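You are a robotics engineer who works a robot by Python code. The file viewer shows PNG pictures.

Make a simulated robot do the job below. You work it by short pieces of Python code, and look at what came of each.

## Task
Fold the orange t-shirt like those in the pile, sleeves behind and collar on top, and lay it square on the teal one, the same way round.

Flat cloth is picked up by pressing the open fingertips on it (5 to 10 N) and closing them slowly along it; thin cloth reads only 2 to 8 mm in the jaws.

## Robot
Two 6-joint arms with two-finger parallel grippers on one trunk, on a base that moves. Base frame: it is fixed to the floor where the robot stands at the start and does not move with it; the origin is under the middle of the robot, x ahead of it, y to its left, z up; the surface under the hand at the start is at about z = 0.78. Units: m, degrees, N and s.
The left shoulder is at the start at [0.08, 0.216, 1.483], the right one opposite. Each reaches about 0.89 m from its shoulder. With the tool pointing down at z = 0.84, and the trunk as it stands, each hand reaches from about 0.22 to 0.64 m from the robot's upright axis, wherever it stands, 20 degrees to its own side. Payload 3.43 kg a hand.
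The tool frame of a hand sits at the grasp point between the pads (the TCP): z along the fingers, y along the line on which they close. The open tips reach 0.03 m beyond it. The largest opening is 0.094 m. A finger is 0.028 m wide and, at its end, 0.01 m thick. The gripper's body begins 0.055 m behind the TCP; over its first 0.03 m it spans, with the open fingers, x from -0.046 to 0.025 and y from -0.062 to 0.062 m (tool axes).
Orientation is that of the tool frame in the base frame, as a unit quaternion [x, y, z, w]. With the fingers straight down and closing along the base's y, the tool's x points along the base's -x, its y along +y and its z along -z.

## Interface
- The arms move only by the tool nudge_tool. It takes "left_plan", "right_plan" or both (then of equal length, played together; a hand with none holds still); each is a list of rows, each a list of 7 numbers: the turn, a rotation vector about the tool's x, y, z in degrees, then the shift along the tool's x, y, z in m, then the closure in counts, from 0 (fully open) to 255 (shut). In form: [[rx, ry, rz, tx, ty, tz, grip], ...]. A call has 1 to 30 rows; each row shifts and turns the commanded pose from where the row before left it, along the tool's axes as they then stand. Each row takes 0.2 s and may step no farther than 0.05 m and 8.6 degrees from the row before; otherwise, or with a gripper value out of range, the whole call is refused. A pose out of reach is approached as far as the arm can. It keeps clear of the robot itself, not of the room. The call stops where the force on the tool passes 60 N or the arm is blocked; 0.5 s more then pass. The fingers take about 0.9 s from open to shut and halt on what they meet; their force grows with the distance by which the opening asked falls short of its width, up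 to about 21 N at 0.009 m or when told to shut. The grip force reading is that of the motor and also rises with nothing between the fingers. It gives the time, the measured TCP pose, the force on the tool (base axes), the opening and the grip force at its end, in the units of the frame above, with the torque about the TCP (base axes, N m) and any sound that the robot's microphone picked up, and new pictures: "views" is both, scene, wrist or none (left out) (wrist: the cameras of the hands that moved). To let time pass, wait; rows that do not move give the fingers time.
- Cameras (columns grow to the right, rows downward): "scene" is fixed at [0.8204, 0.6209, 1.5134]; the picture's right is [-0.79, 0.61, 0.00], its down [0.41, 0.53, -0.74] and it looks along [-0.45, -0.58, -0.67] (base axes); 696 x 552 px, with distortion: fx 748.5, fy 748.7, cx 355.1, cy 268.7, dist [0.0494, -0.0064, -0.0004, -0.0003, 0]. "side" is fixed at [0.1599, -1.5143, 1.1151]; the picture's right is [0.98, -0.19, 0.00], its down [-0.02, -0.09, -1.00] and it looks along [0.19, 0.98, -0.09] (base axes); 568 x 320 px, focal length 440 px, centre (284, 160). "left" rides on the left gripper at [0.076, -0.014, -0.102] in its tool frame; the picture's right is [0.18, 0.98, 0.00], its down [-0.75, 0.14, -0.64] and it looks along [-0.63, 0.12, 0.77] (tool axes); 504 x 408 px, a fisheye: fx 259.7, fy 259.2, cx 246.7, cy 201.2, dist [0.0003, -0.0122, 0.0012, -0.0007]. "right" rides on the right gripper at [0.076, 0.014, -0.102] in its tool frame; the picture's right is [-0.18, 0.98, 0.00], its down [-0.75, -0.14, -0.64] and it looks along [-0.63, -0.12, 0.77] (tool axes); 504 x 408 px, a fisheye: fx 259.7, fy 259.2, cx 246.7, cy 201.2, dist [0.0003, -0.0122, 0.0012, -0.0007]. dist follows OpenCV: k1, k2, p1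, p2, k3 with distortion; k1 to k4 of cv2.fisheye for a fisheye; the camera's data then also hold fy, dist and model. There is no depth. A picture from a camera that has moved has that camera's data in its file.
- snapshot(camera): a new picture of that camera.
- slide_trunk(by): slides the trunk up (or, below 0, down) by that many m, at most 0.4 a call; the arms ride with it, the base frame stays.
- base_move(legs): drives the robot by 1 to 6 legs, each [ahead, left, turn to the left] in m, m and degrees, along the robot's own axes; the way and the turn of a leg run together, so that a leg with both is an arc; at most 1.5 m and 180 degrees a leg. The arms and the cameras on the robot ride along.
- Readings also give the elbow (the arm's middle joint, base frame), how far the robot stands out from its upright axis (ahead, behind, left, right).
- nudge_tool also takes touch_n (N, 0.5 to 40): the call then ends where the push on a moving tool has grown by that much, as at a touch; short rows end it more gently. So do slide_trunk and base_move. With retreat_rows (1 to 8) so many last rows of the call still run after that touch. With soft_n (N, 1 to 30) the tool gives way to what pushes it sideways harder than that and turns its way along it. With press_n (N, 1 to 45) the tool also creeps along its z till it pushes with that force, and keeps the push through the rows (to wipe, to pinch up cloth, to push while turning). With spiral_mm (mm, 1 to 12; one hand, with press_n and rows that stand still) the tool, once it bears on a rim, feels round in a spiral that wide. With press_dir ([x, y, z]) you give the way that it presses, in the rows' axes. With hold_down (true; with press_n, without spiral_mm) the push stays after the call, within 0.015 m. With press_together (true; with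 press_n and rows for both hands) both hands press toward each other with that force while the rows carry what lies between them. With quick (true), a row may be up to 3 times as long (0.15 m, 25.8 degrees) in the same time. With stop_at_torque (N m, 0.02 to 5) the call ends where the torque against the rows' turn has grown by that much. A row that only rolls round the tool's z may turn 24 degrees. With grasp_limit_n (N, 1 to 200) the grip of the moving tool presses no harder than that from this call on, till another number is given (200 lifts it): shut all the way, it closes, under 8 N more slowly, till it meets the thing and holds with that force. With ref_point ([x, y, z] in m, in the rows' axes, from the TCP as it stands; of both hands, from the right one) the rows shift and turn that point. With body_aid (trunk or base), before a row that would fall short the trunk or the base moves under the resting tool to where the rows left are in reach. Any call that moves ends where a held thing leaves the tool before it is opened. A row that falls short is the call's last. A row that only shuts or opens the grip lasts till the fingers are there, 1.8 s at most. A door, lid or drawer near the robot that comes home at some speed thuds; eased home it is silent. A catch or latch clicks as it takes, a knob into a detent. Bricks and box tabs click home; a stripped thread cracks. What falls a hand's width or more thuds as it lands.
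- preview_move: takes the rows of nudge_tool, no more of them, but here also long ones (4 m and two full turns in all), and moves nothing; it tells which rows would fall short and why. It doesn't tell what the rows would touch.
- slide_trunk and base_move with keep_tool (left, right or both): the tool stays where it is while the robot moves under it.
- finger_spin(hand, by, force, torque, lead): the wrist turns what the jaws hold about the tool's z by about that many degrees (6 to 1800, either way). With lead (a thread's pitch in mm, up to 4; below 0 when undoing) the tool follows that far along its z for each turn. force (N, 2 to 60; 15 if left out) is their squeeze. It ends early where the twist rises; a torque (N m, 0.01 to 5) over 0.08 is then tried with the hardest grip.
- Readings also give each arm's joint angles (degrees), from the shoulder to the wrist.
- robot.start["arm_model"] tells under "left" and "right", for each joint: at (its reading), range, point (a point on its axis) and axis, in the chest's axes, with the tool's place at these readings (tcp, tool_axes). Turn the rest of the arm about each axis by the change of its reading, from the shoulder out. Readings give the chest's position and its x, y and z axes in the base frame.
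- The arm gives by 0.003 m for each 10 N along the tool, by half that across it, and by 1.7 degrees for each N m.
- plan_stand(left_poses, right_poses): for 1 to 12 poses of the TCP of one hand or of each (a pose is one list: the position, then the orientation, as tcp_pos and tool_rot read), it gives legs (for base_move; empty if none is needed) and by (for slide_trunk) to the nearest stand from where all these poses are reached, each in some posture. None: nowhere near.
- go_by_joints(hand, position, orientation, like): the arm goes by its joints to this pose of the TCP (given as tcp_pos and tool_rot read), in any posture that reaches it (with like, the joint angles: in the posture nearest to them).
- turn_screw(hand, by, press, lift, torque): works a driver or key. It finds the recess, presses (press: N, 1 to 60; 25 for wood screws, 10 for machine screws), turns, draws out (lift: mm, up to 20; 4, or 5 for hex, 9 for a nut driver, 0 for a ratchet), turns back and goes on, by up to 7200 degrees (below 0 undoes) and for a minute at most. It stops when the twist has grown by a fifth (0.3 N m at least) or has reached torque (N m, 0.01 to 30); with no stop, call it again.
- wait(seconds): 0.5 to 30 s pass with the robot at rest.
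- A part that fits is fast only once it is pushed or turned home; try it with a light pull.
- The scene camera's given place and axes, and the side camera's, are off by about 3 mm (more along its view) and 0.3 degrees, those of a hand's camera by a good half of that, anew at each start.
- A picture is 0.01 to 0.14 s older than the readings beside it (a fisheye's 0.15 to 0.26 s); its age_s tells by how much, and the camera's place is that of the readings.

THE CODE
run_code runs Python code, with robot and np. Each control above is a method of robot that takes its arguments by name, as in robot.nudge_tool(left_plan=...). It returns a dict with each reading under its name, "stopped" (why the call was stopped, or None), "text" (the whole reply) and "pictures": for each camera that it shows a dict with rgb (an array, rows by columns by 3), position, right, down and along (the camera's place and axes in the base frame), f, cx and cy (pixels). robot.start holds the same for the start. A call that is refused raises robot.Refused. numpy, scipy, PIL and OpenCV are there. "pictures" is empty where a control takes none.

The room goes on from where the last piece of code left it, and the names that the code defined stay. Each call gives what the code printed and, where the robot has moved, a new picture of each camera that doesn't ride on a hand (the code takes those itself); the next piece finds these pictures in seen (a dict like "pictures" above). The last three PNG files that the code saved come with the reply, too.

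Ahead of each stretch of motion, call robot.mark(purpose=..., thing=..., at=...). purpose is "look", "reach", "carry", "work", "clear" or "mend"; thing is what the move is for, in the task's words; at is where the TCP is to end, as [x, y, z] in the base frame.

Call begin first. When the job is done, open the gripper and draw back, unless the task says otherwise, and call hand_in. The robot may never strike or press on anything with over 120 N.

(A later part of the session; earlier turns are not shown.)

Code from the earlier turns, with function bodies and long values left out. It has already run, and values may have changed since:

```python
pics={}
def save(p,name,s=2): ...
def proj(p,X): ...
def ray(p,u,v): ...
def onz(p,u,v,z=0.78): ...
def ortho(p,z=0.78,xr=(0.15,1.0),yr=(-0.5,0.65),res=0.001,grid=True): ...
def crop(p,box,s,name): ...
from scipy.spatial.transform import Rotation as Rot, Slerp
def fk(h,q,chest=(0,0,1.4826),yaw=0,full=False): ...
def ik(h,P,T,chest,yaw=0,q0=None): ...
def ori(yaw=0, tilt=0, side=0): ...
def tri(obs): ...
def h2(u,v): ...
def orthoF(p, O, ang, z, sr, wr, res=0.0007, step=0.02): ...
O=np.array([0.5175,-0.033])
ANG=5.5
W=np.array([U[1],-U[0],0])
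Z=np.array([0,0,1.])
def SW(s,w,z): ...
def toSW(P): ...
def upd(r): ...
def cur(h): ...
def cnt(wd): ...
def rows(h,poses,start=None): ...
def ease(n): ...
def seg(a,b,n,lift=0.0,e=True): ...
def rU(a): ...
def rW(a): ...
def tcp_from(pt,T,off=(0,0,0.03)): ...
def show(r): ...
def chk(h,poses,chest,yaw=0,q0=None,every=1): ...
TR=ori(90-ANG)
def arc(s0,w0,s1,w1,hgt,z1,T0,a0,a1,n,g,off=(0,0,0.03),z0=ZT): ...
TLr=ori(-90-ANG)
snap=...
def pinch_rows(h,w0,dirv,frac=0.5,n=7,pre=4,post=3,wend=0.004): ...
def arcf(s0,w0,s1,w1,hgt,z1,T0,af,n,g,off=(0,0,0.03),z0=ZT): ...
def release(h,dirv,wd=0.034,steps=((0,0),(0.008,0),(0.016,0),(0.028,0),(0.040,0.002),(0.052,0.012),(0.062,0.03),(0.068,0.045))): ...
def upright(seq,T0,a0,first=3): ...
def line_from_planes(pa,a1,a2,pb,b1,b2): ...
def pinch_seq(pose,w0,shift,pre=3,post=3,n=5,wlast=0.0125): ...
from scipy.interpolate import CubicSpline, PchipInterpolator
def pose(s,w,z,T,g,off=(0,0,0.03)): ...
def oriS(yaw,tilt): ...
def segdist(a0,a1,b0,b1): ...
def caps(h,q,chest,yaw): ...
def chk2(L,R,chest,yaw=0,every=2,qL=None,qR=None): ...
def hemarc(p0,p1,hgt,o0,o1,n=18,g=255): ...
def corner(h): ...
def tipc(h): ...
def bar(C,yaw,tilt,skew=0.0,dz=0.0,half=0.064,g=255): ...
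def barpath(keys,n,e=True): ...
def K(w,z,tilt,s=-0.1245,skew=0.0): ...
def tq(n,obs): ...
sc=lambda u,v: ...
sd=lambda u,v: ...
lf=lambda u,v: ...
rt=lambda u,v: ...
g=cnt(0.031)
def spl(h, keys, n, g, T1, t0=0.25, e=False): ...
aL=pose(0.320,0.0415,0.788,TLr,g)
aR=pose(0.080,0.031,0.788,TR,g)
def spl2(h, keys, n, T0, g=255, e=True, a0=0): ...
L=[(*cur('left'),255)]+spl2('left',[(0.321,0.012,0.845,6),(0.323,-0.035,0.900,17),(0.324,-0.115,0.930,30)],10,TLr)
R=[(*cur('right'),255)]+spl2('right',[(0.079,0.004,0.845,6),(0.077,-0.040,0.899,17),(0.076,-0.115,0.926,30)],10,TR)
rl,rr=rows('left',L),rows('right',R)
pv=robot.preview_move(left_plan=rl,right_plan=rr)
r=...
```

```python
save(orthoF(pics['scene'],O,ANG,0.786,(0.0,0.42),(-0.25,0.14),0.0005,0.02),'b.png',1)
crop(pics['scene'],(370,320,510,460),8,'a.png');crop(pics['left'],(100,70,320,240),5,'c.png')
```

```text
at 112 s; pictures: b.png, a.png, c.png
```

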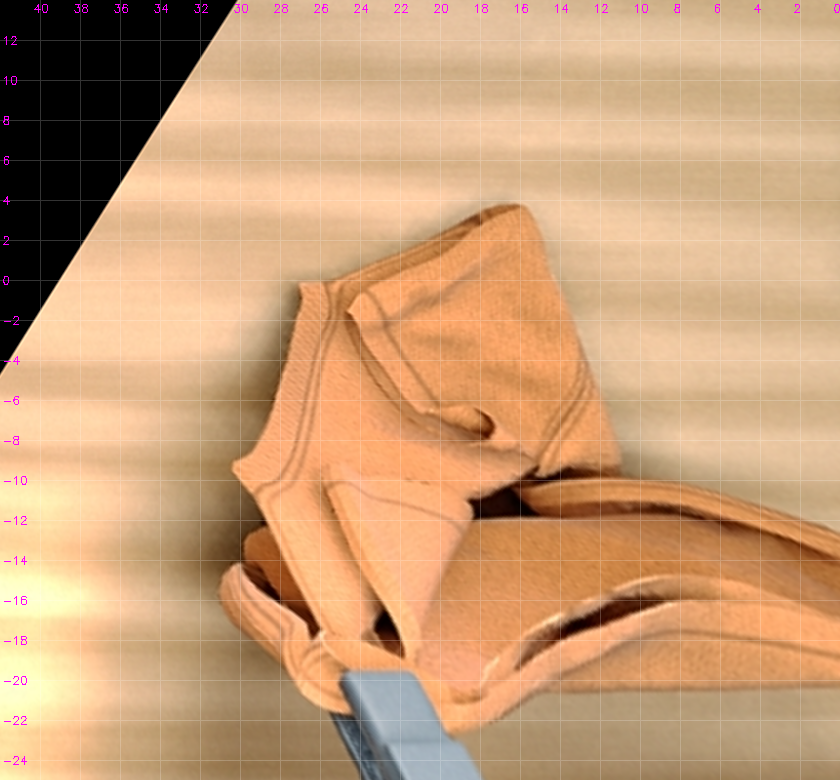

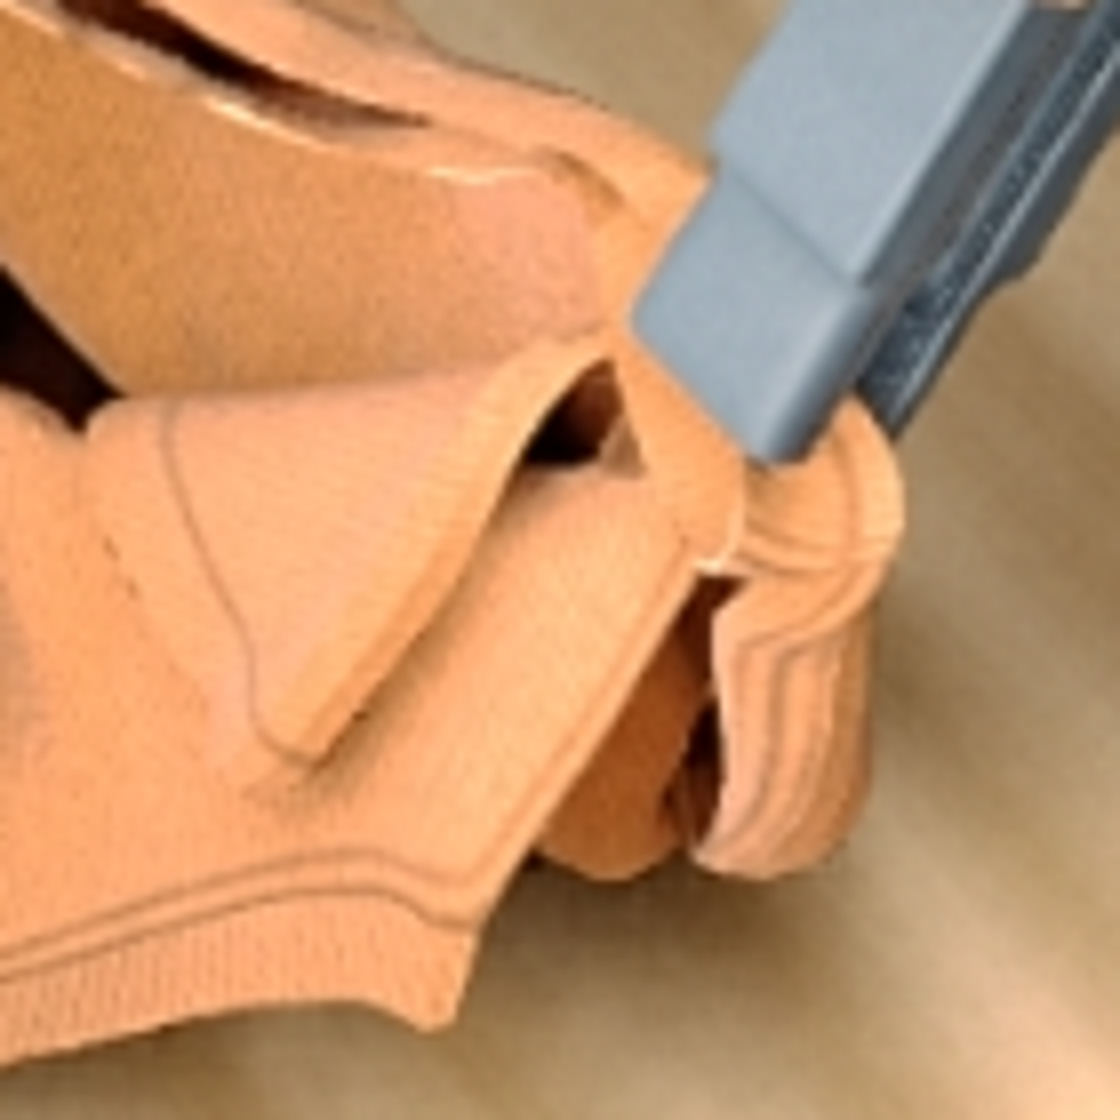

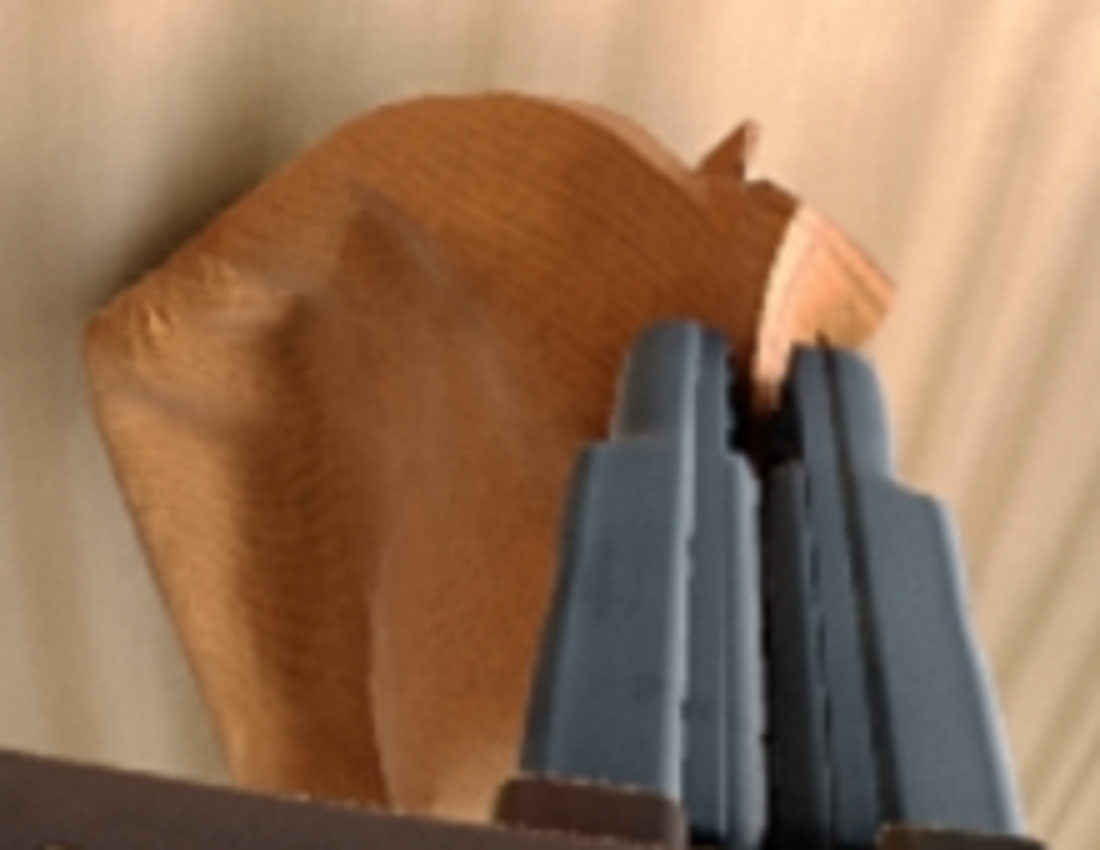

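```python
L=spl2('left',[(0.345,-0.055,0.900,20),(0.382,-0.005,0.848,9),(0.403,0.012,0.797,0)],10,TLr,a0=30)
R=spl2('right',[(0.100,-0.060,0.900,20),(0.142,-0.015,0.865,10),(0.168,0.0,0.845,2)],10,TR,a0=30)
rl,rr=rows('left',L),rows('right',R)
pv=robot.preview_move(left_plan=rl,right_plan=rr); print(pv['text'])
if pv['text'].startswith('every'):
    robot.mark(purpose='mend',thing='caught shoulder of the orange t-shirt: lay it back',at=L[-1][0].round(3).tolist())
    r=robot.nudge_tool(left_plan=rl,right_plan=rr,views='none'); show(r)
    P,T=cur('left');g=cnt(0.031)
    r=robot.nudge_tool(left_plan=rows('left',[(P,T,g),(P+0.012*Z,T,g),(P+0.035*Z,T,g)]),views='none'); show(r)
    snap('left','right','scene','side')
    save(np.hstack([pics['left']['rgb'],pics['right']['rgb']]),'a.png',1.5)
    crop(pics['left'],(120,40,380,260),4,'b.png');save(np.hstack([orthoF(pics[c],O,ANG,0.79,(0.08,0.48),(-0.22,0.1),0.0006,0.02) for c in ('scene','left')]),'c.png',1)
```

```text
every row is in reach
stopped: None t 114.3 chest [-0.0415, 0.1655, 1.3511]
left tcp [0.568  0.3668 0.8272] tipSW [0.4026 0.0121 0.7972] F [0.4, -0.6, 1.7] w 0.0055 gf 2.3 q [-0.9, 29.1, 0.0, 64.0, 0.4, -92.9, -94.3]
right tcp [0.532  0.1341 0.8752] tipSW [ 1.677e-01 -5.000e-04  8.452e-01] F [0.4, 0.1, -1.1] w 0.0037 gf 21.1 q [-21.2, 28.2, 0.0, 74.0, -0.9, -100.4, -63.6]
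stopped: None t 116.3 chest [-0.0412, 0.1657, 1.3511]
left tcp [0.5682 0.3663 0.8617] tipSW [0.4021 0.0123 0.8317] F [1.9, 1.0, -1.7] w 0.0306 gf 0.0 q [-1.0, 29.0, 0.0, 70.3, 0.4, -99.1, -94.2]
right tcp [0.5322 0.1341 0.875 ] tipSW [ 1.677e-01 -3.000e-04  8.450e-01] F [0.2, 0.1, -1.1] w 0.0037 gf 21.2 q [-21.2, 28.2, 0.0, 74.1, -1.0, -100.4, -63.6]
at 117 s; pictures: scene, side, a.png, b.png, c.png
```

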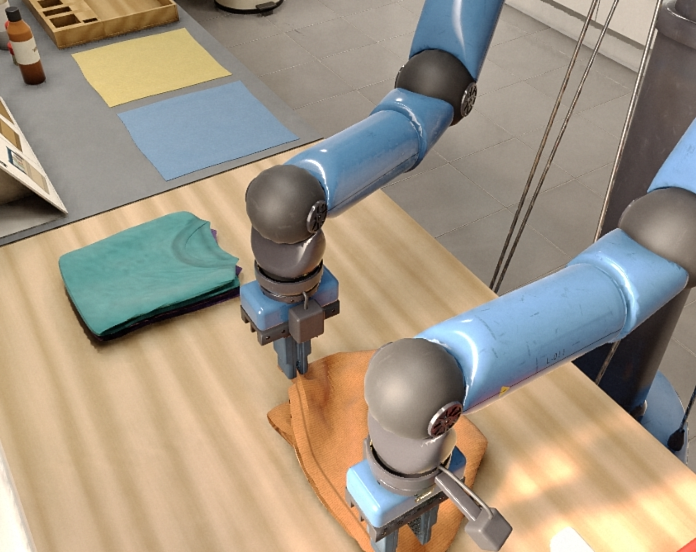

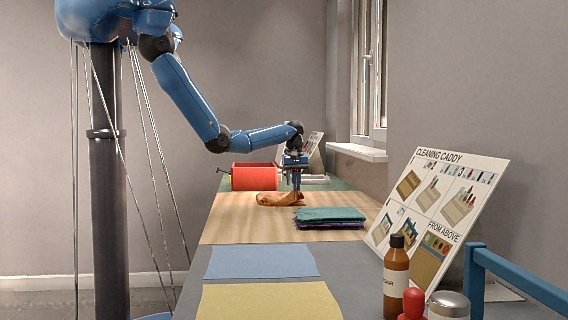

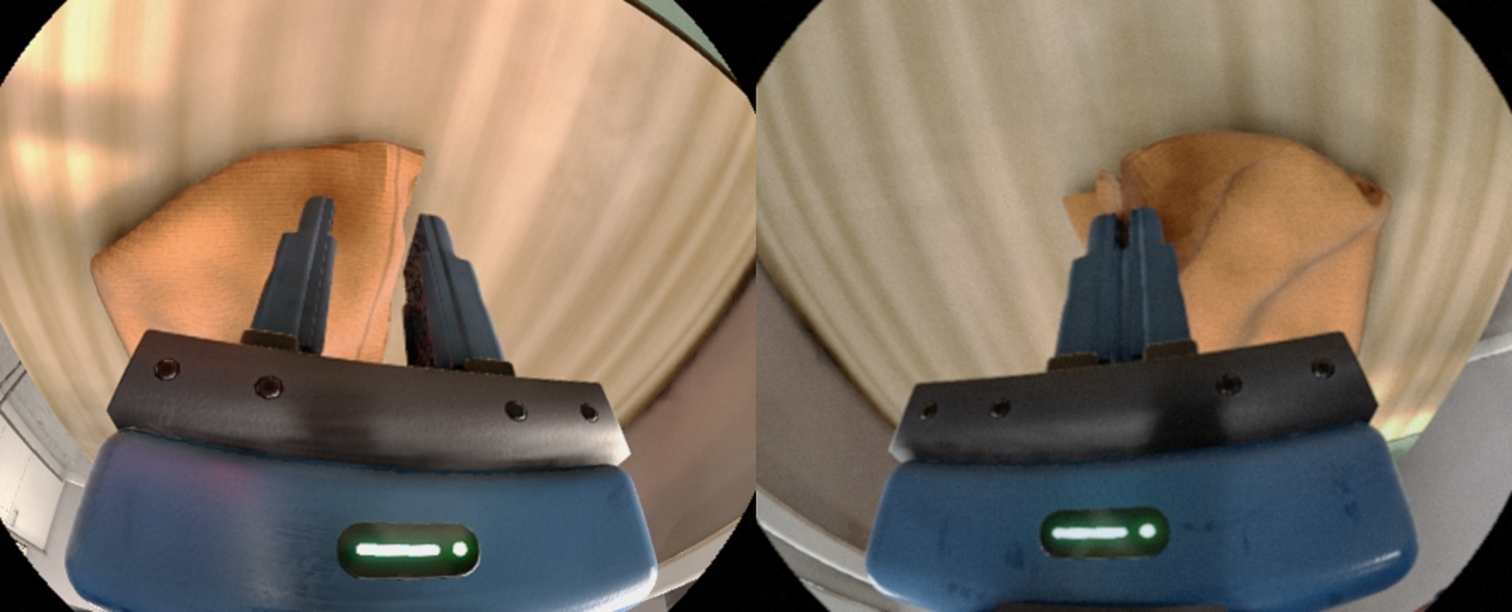

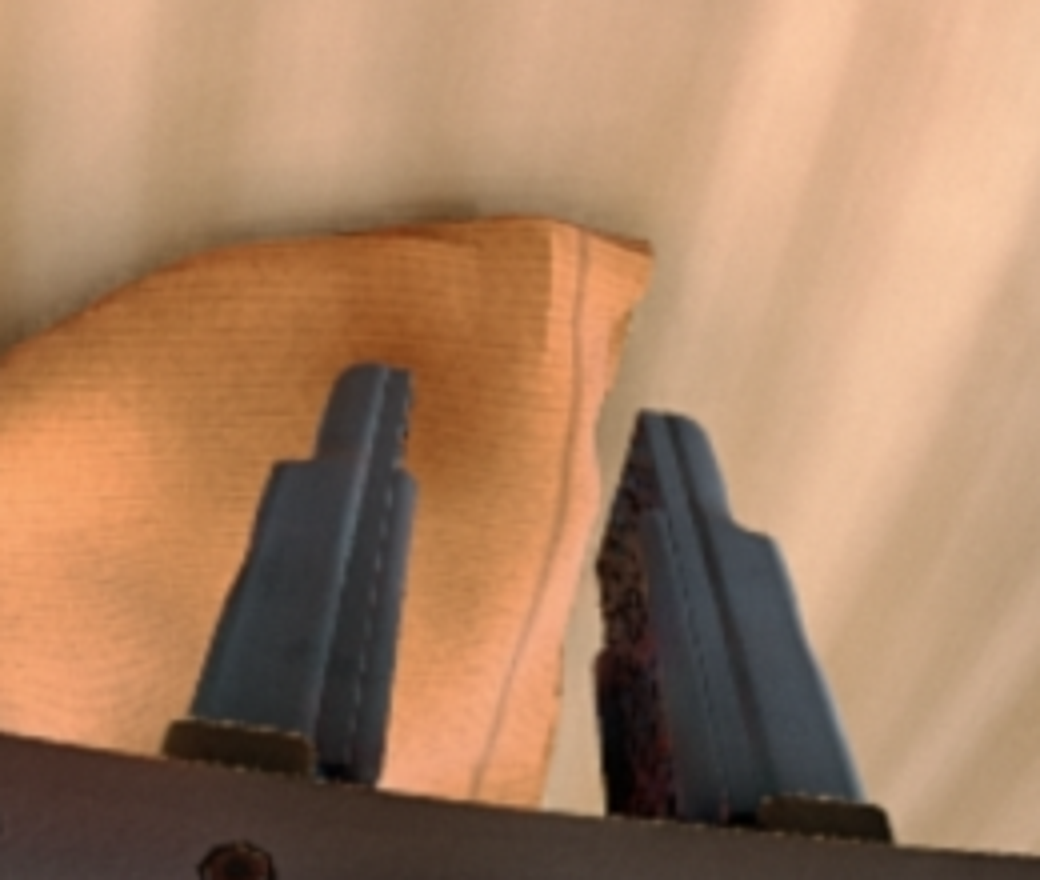

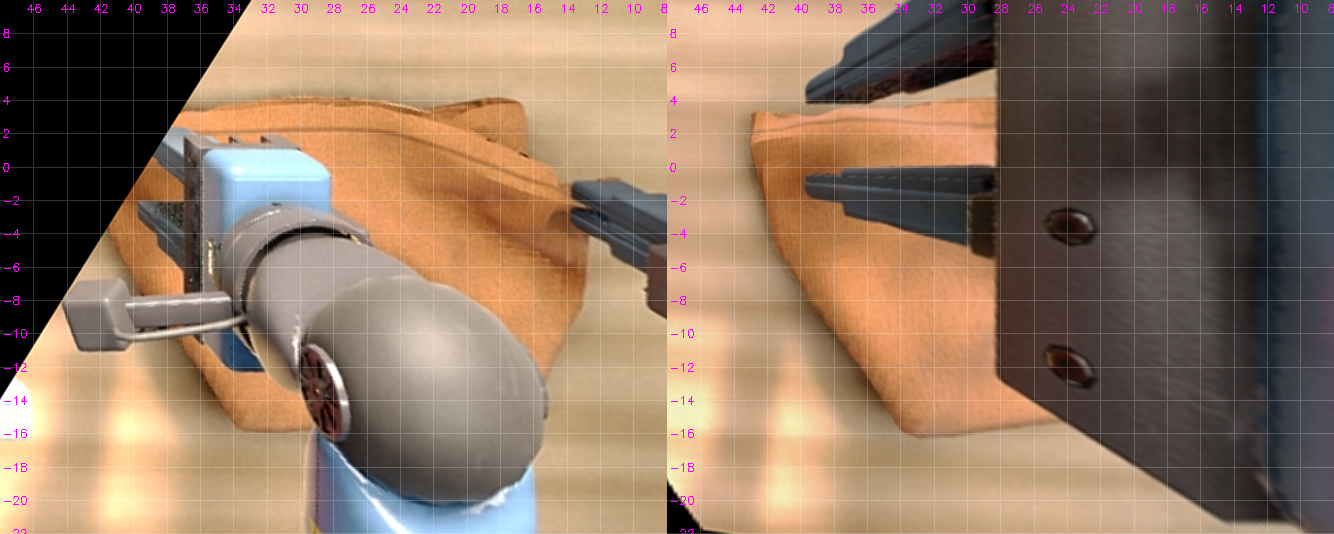

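```python
a=pose(0.409,0.016,0.7925,TLr,cnt(0.031))
L=seg((*cur('left'),a[2]),a,4)+pinch_seq(a,0.031,-W*0.004,pre=0,post=2,n=5,wlast=0.014)
robot.mark(purpose='mend',thing='hem corner of the orange t-shirt: pinch the top layer only',at=a[0].round(3).tolist())
r=robot.nudge_tool(left_plan=rows('left',L),views='none'); show(r)
snap('left');p1=pics['left']
L=seg((*cur('left'),255),pose(0.409,0.0,0.835,TLr,255),4)
r=robot.nudge_tool(left_plan=rows('left',L),views='none'); show(r)
snap('left','right','scene','side')
save(np.hstack([p1['rgb'],pics['left']['rgb']]),'a.png',1.5)
crop(pics['left'],(120,40,380,260),4,'b.png');crop(pics['scene'],(240,330,520,552),4,'c.png')
```

```text
stopped: None t 125.1 chest [-0.0413, 0.1657, 1.3511]
left tcp [0.569  0.3734 0.8228] tipSW [0.4095 0.0121 0.7928] F [2.3, -0.8, -0.6] w 0.0057 gf 4.6 q [-0.4, 29.7, 0.0, 62.2, -0.1, -92.3, -94.8]
right tcp [0.5321 0.134  0.8751] tipSW [ 1.676e-01 -4.000e-04  8.451e-01] F [0.1, 0.2, -1.1] w 0.0037 gf 21.0 q [-21.2, 28.2, 0.0, 74.1, -1.0, -100.4, -63.6]
stopped: None t 126.7 chest [-0.0413, 0.1657, 1.3511]
left tcp [0.5562 0.3737 0.8653] tipSW [ 4.086e-01 -3.000e-04  8.353e-01] F [-0.2, -0.4, -1.6] w 0.0055 gf 4.6 q [-0.4, 26.8, 0.0, 74.6, -0.2, -101.0, -94.8]
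right tcp [0.5321 0.134  0.8751] tipSW [ 1.676e-01 -4.000e-04  8.451e-01] F [0.7, 0.1, -1.0] w 0.0037 gf 21.0 q [-21.2, 28.2, 0.0, 74.1, -1.0, -100.4, -63.6]
at 127 s; pictures: scene, side, a.png, b.png, c.png
```

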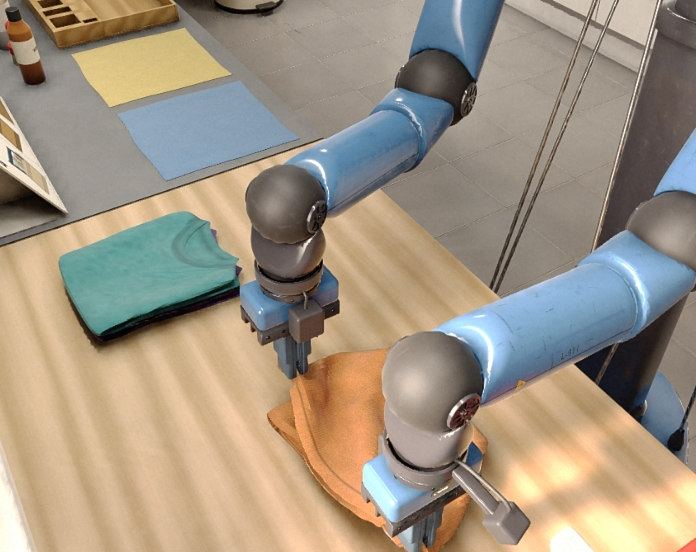

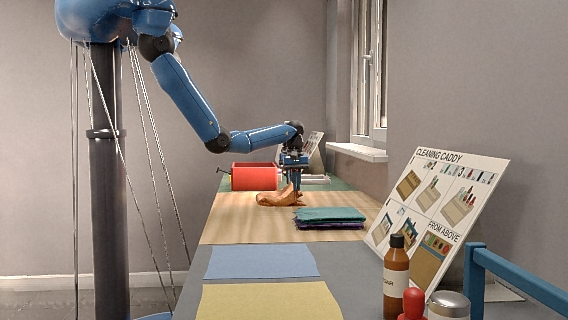

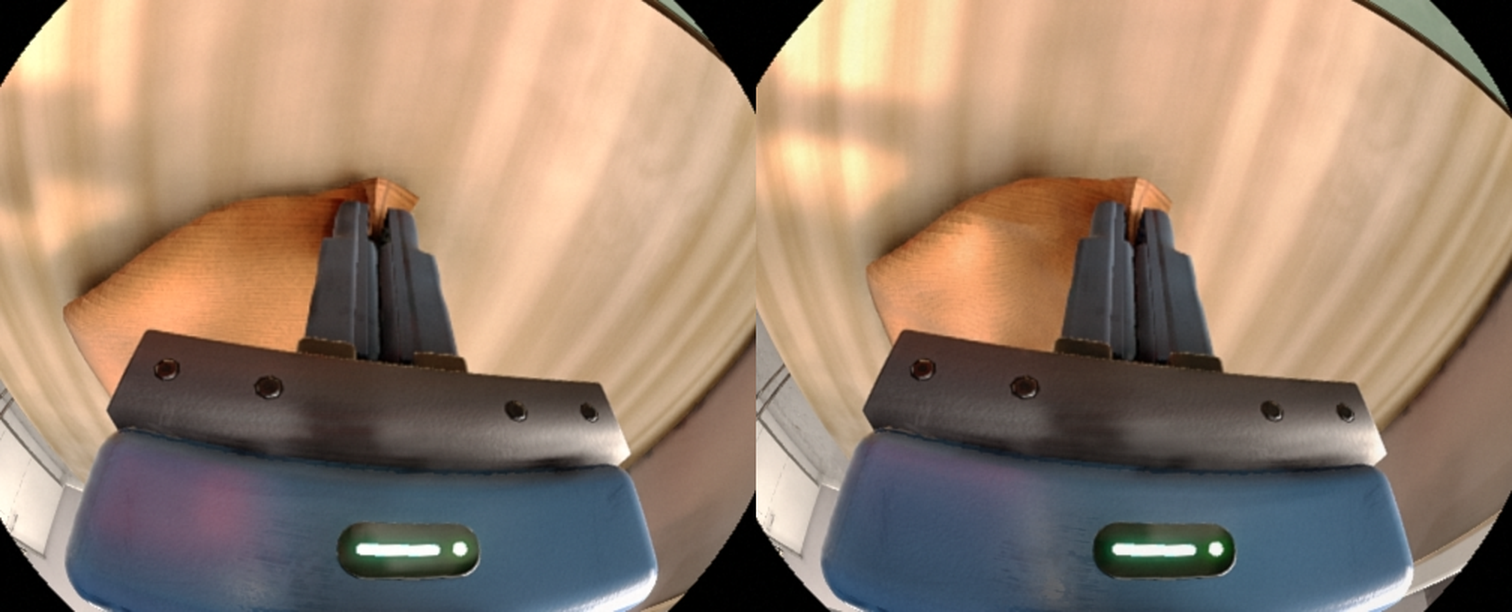

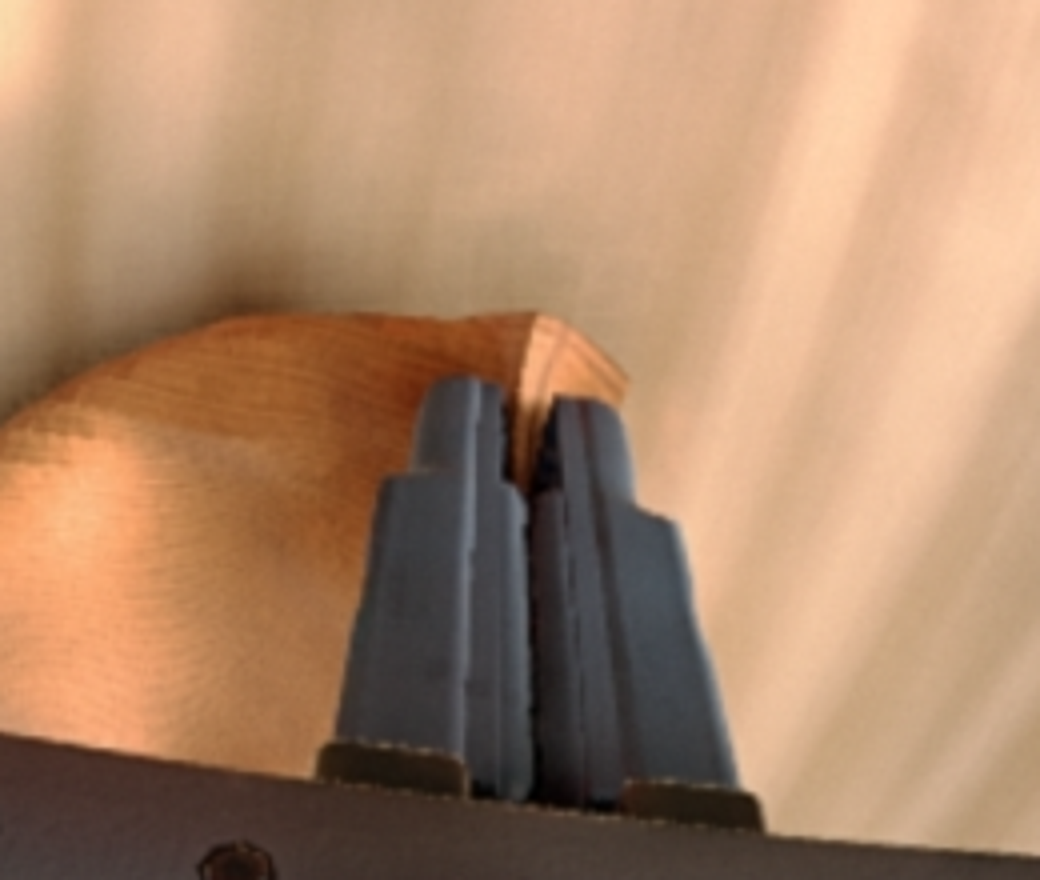

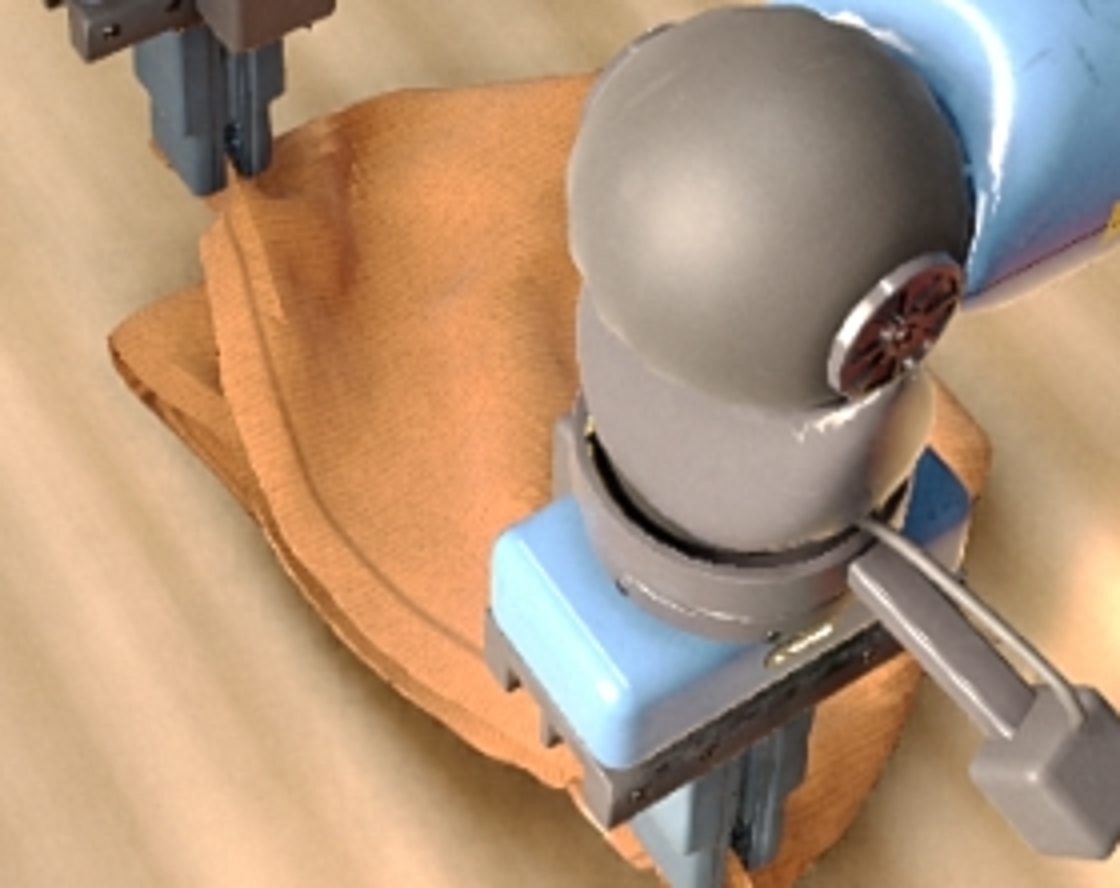

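```python
L=spl2('left',[(0.398,-0.025,0.862,7),(0.385,-0.058,0.884,15)],5,TLr)
R=spl2('right',[(0.155,-0.025,0.868,8),(0.140,-0.058,0.886,15)],5,TR,a0=2)
robot.mark(purpose='mend',thing='open the hem half of the orange t-shirt again',at=L[-1][0].round(3).tolist())
r=robot.nudge_tool(left_plan=rows('left',L),right_plan=rows('right',R),views='none'); show(r)
snap('left','right','scene','side')
save(np.hstack([pics['left']['rgb'],pics['right']['rgb']]),'a.png',1.5)
crop(pics['scene'],(240,280,520,552),4,'c.png')
```

```text
stopped: None t 128.2 chest [-0.0402, 0.1659, 1.3511]
left tcp [0.4892 0.3567 0.9121] tipSW [ 0.3852 -0.0578  0.8831] F [-0.7, -0.7, -1.5] w 0.0055 gf 4.2 q [-2.3, 9.5, 0.0, 107.5, 0.7, -102.0, -92.2]
right tcp [0.4668 0.1137 0.9144] tipSW [ 0.141  -0.0569  0.8854] F [0.8, 1.3, -1.7] w 0.0037 gf 20.9 q [-24.7, 12.2, 0.0, 104.3, -7.6, -103.6, -63.2]
at 128 s; pictures: scene, side, a.png, c.png
```

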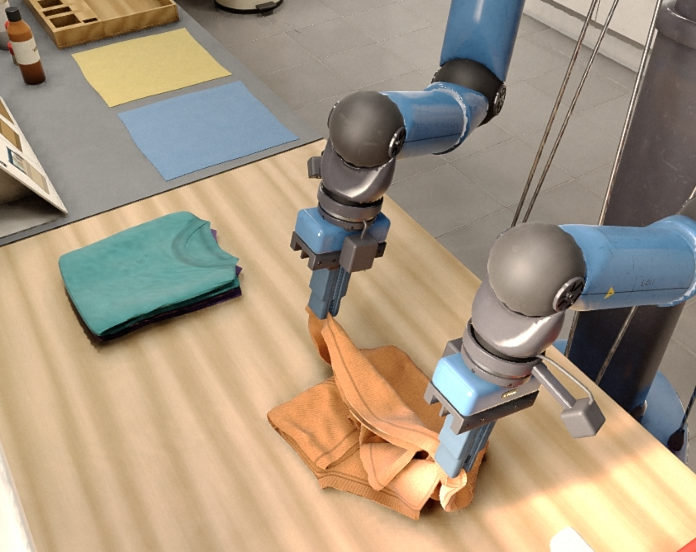

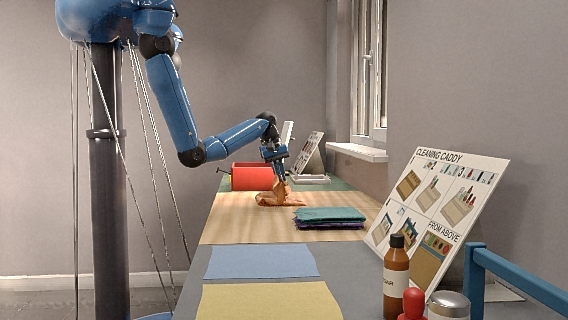

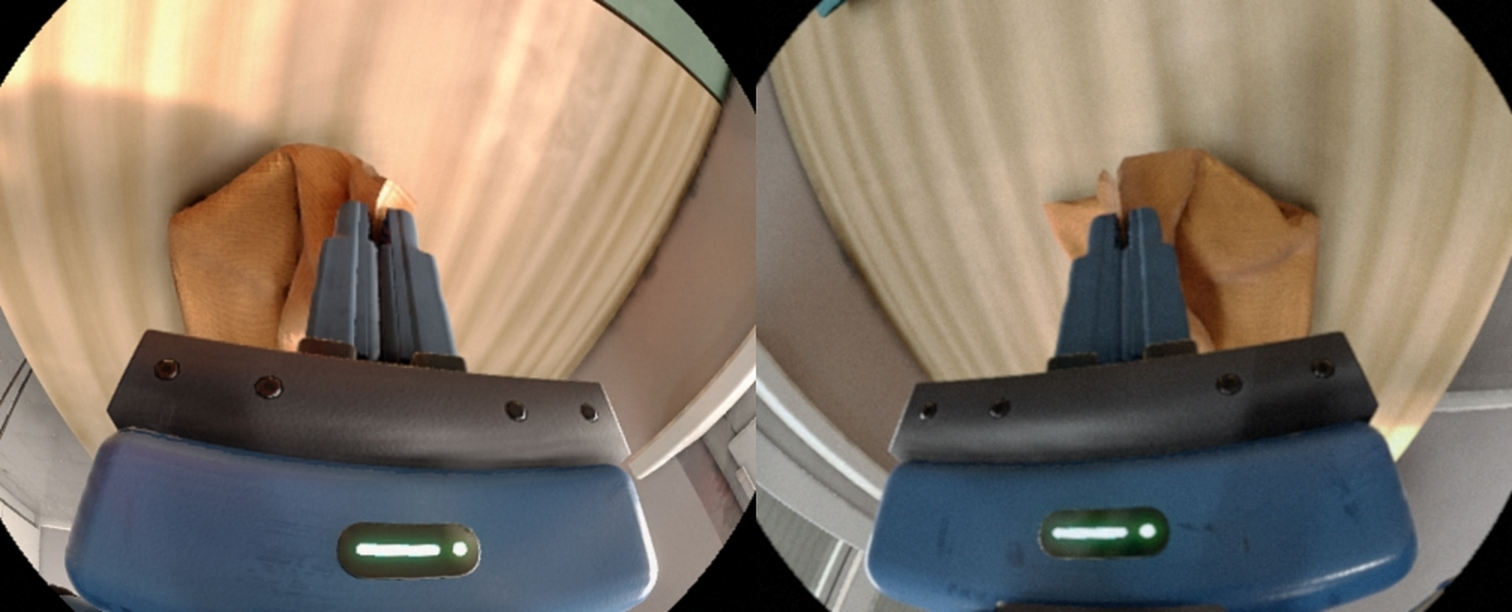

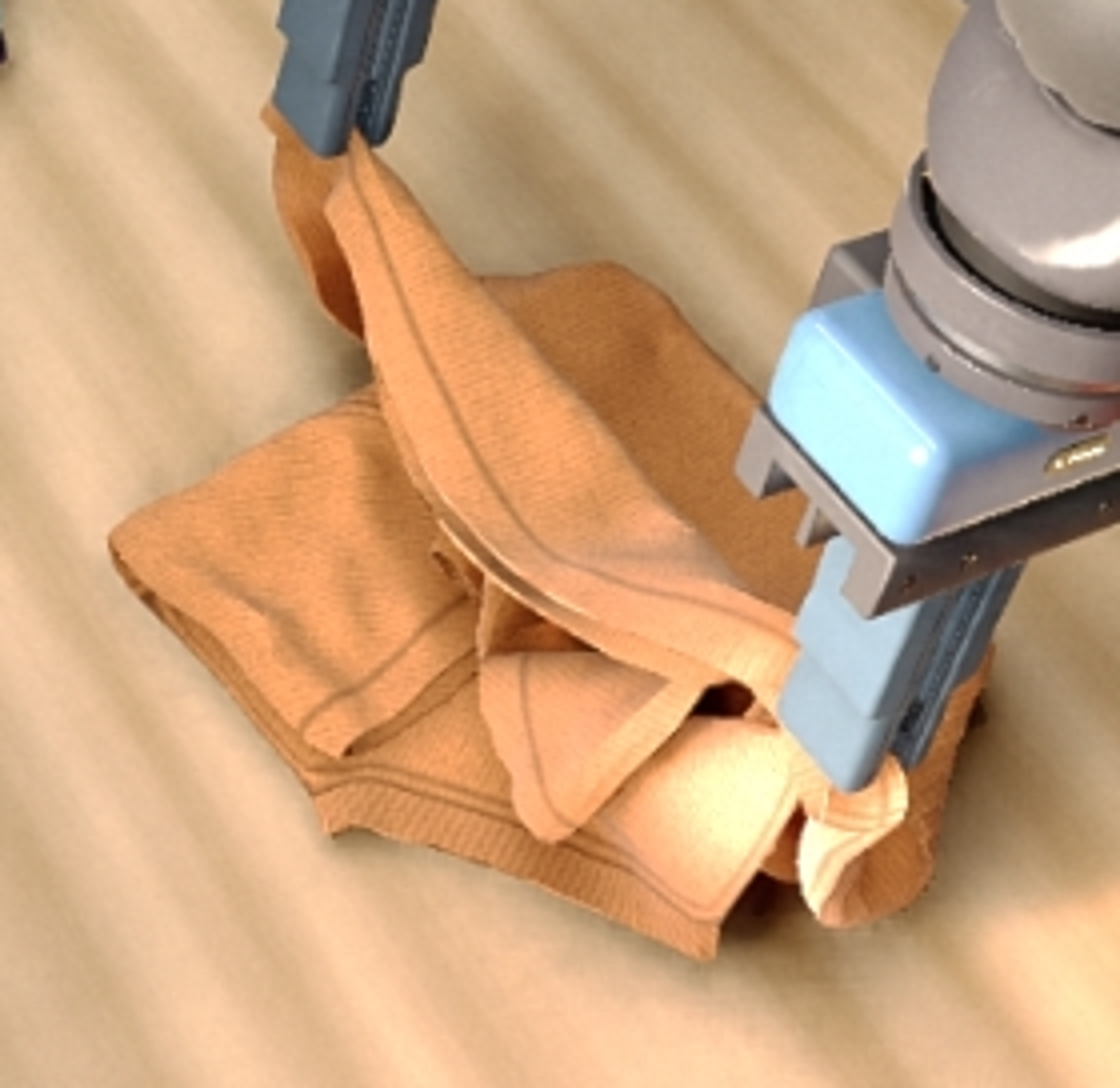

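```python
L=spl2('left',[(0.398,-0.015,0.85,7),(0.410,0.014,0.80,0)],6,TLr,a0=15)
robot.mark(purpose='mend',thing='caught shoulder of the orange t-shirt: lay it back',at=L[-1][0].round(3).tolist())
r=robot.nudge_tool(left_plan=rows('left',L),right_plan=rows('right',seg((*cur('right'),255),pose(0.16,-0.045,0.88,rU(13)@TR,255),6)),views='none'); show(r)
g=cnt(0.04);P,T=cur('left')
L=[(P,T,g)]+[pose(0.412,0.014,0.815,TLr,g),pose(0.417,0.012,0.84,TLr,g)]+seg(pose(0.417,0.012,0.84,TLr,g),pose(0.43,-0.10,0.90,rU(18)@TLr,g),9)
R=[(*cur('right'),255)]*2+spl2('right',[(0.155,-0.11,0.915,26),(0.15,-0.185,0.915,30)],10,TR,a0=13)
rl,rr=rows('left',L),rows('right',R)
pv=robot.preview_move(left_plan=rl,right_plan=rr); print(pv['text'])
if pv['text'].startswith('every'):
    robot.mark(purpose='mend',thing='open the hem half of the orange t-shirt again',at=R[-1][0].round(3).tolist())
    r=robot.nudge_tool(left_plan=rl,right_plan=rr,views='none'); show(r)
    snap('left','right','scene','side')
    save(np.hstack([pics['left']['rgb'],pics['right']['rgb']]),'a.png',1.5)
    crop(pics['scene'],(240,230,560,552),3,'c.png')
```

```text
stopped: None t 130.0 chest [-0.041, 0.1657, 1.3511]
left tcp [0.5703 0.3731 0.8309] tipSW [0.4092 0.0138 0.8009] F [-2.0, -1.9, 1.1] w 0.0055 gf 3.6 q [-0.3, 29.4, 0.0, 64.2, 0.2, -93.3, -94.8]
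right tcp [0.4803 0.1304 0.9098] tipSW [ 0.1593 -0.0458  0.8806] F [0.0, 0.0, -1.5] w 0.0037 gf 21.0 q [-25.4, 15.4, 0.0, 99.0, -6.5, -102.6, -61.8]
every row is in reach
stopped: None t 133.9 chest [-0.0411, 0.1657, 1.3511]
left tcp [0.4501 0.4053 0.9294] tipSW [ 0.4299 -0.1     0.9008] F [-0.6, -1.5, -3.0] w 0.0405 gf 0.1 q [5.3, 3.4, 0.0, 117.9, 3.0, -103.9, -99.3]
right tcp [0.3327 0.1365 0.9408] tipSW [ 0.1507 -0.1852  0.9148] F [1.8, 0.9, -2.0] w 0.0037 gf 21.2 q [-46.3, -7.9, 0.0, 128.8, -23.9, -100.7, -47.2]
at 134 s; pictures: scene, side, a.png, c.png
```

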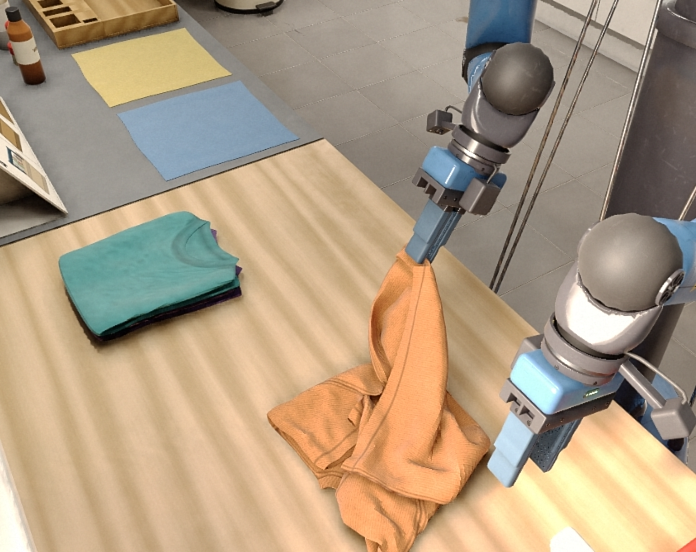

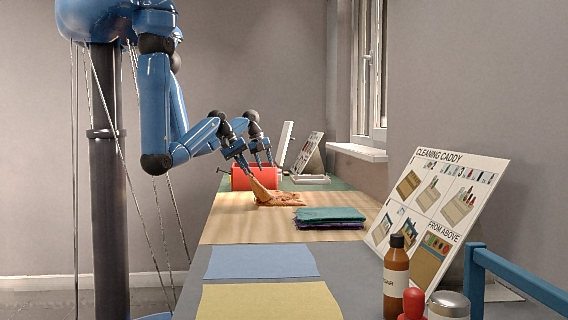

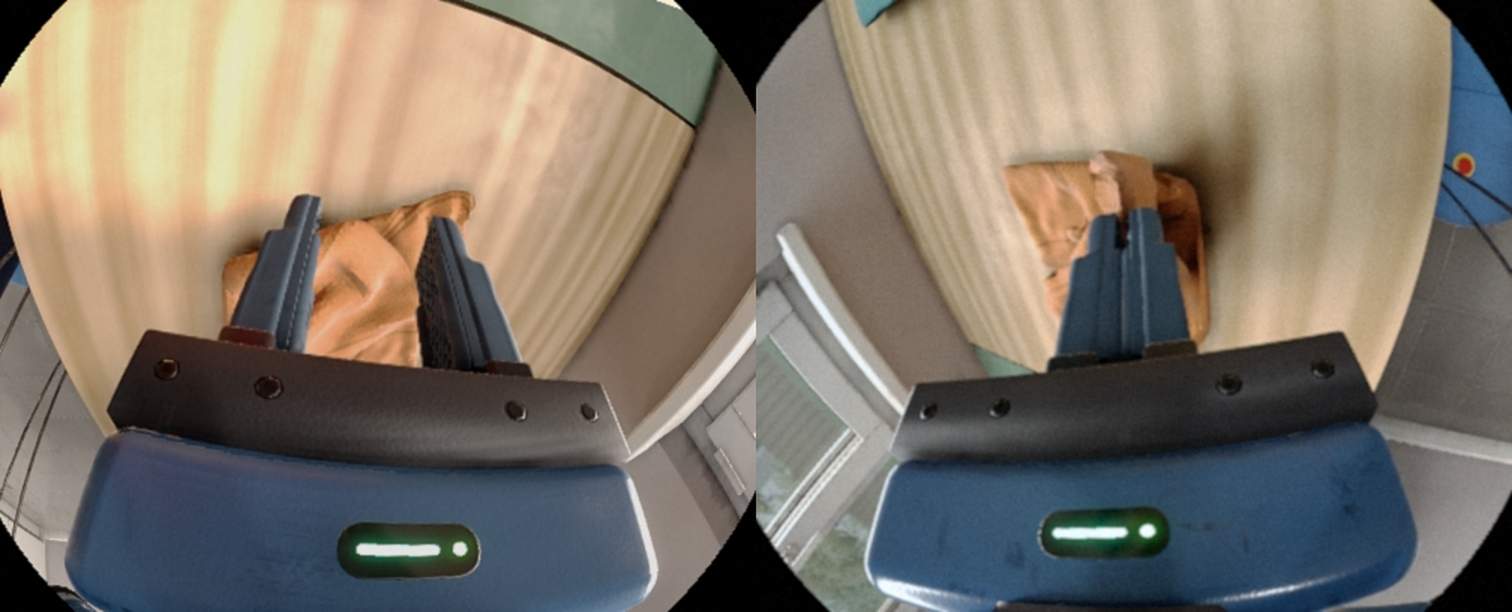

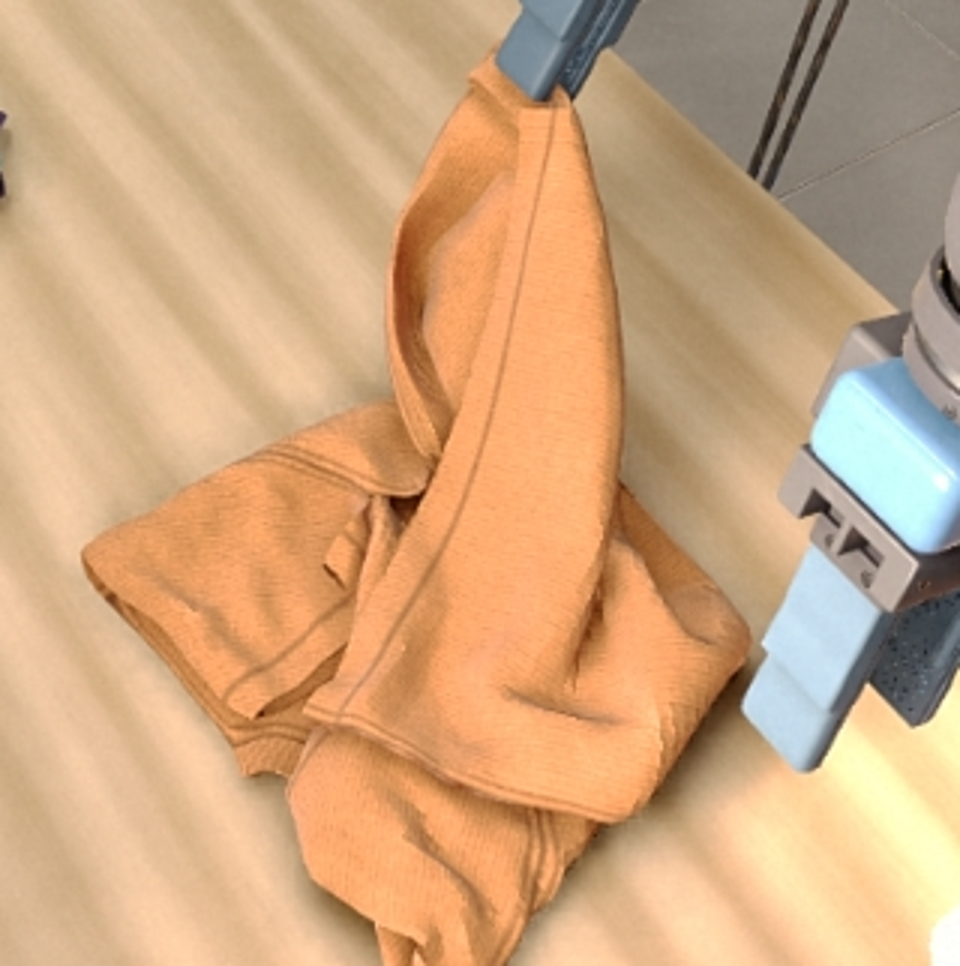

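```python
robot.mark(purpose='mend',thing='orange t-shirt: raise it by one hem corner to free the other',at=(cur('right')[0]+0.15*Z).round(3).tolist())
show(robot.slide_trunk(by=0.15,keep_tool='left'))
snap('left','right','scene','side')
save(np.hstack([pics['left']['rgb'],pics['right']['rgb']]),'a.png',1.5)
crop(pics['scene'],(240,140,560,552),3,'b.png');crop(pics['side'],(200,110,340,230),7,'c.png')
```

```text
stopped: None t 136.8 chest [-0.0415, 0.1657, 1.5005]
left tcp [0.4504 0.406  0.928 ] tipSW [ 0.4306 -0.0998  0.8994] F [-1.1, -2.1, -2.6] w 0.0405 gf 0.2 q [5.4, -1.0, 0.0, 95.2, 3.0, -76.8, -100.8]
right tcp [0.3326 0.1364 1.0906] tipSW [ 0.1506 -0.1853  1.0646] F [0.8, 0.7, -2.8] w 0.0037 gf 20.5 q [-46.2, -7.9, 0.0, 128.9, -23.9, -100.8, -47.3]
at 139 s; pictures: scene, side, a.png, b.png, c.png
```

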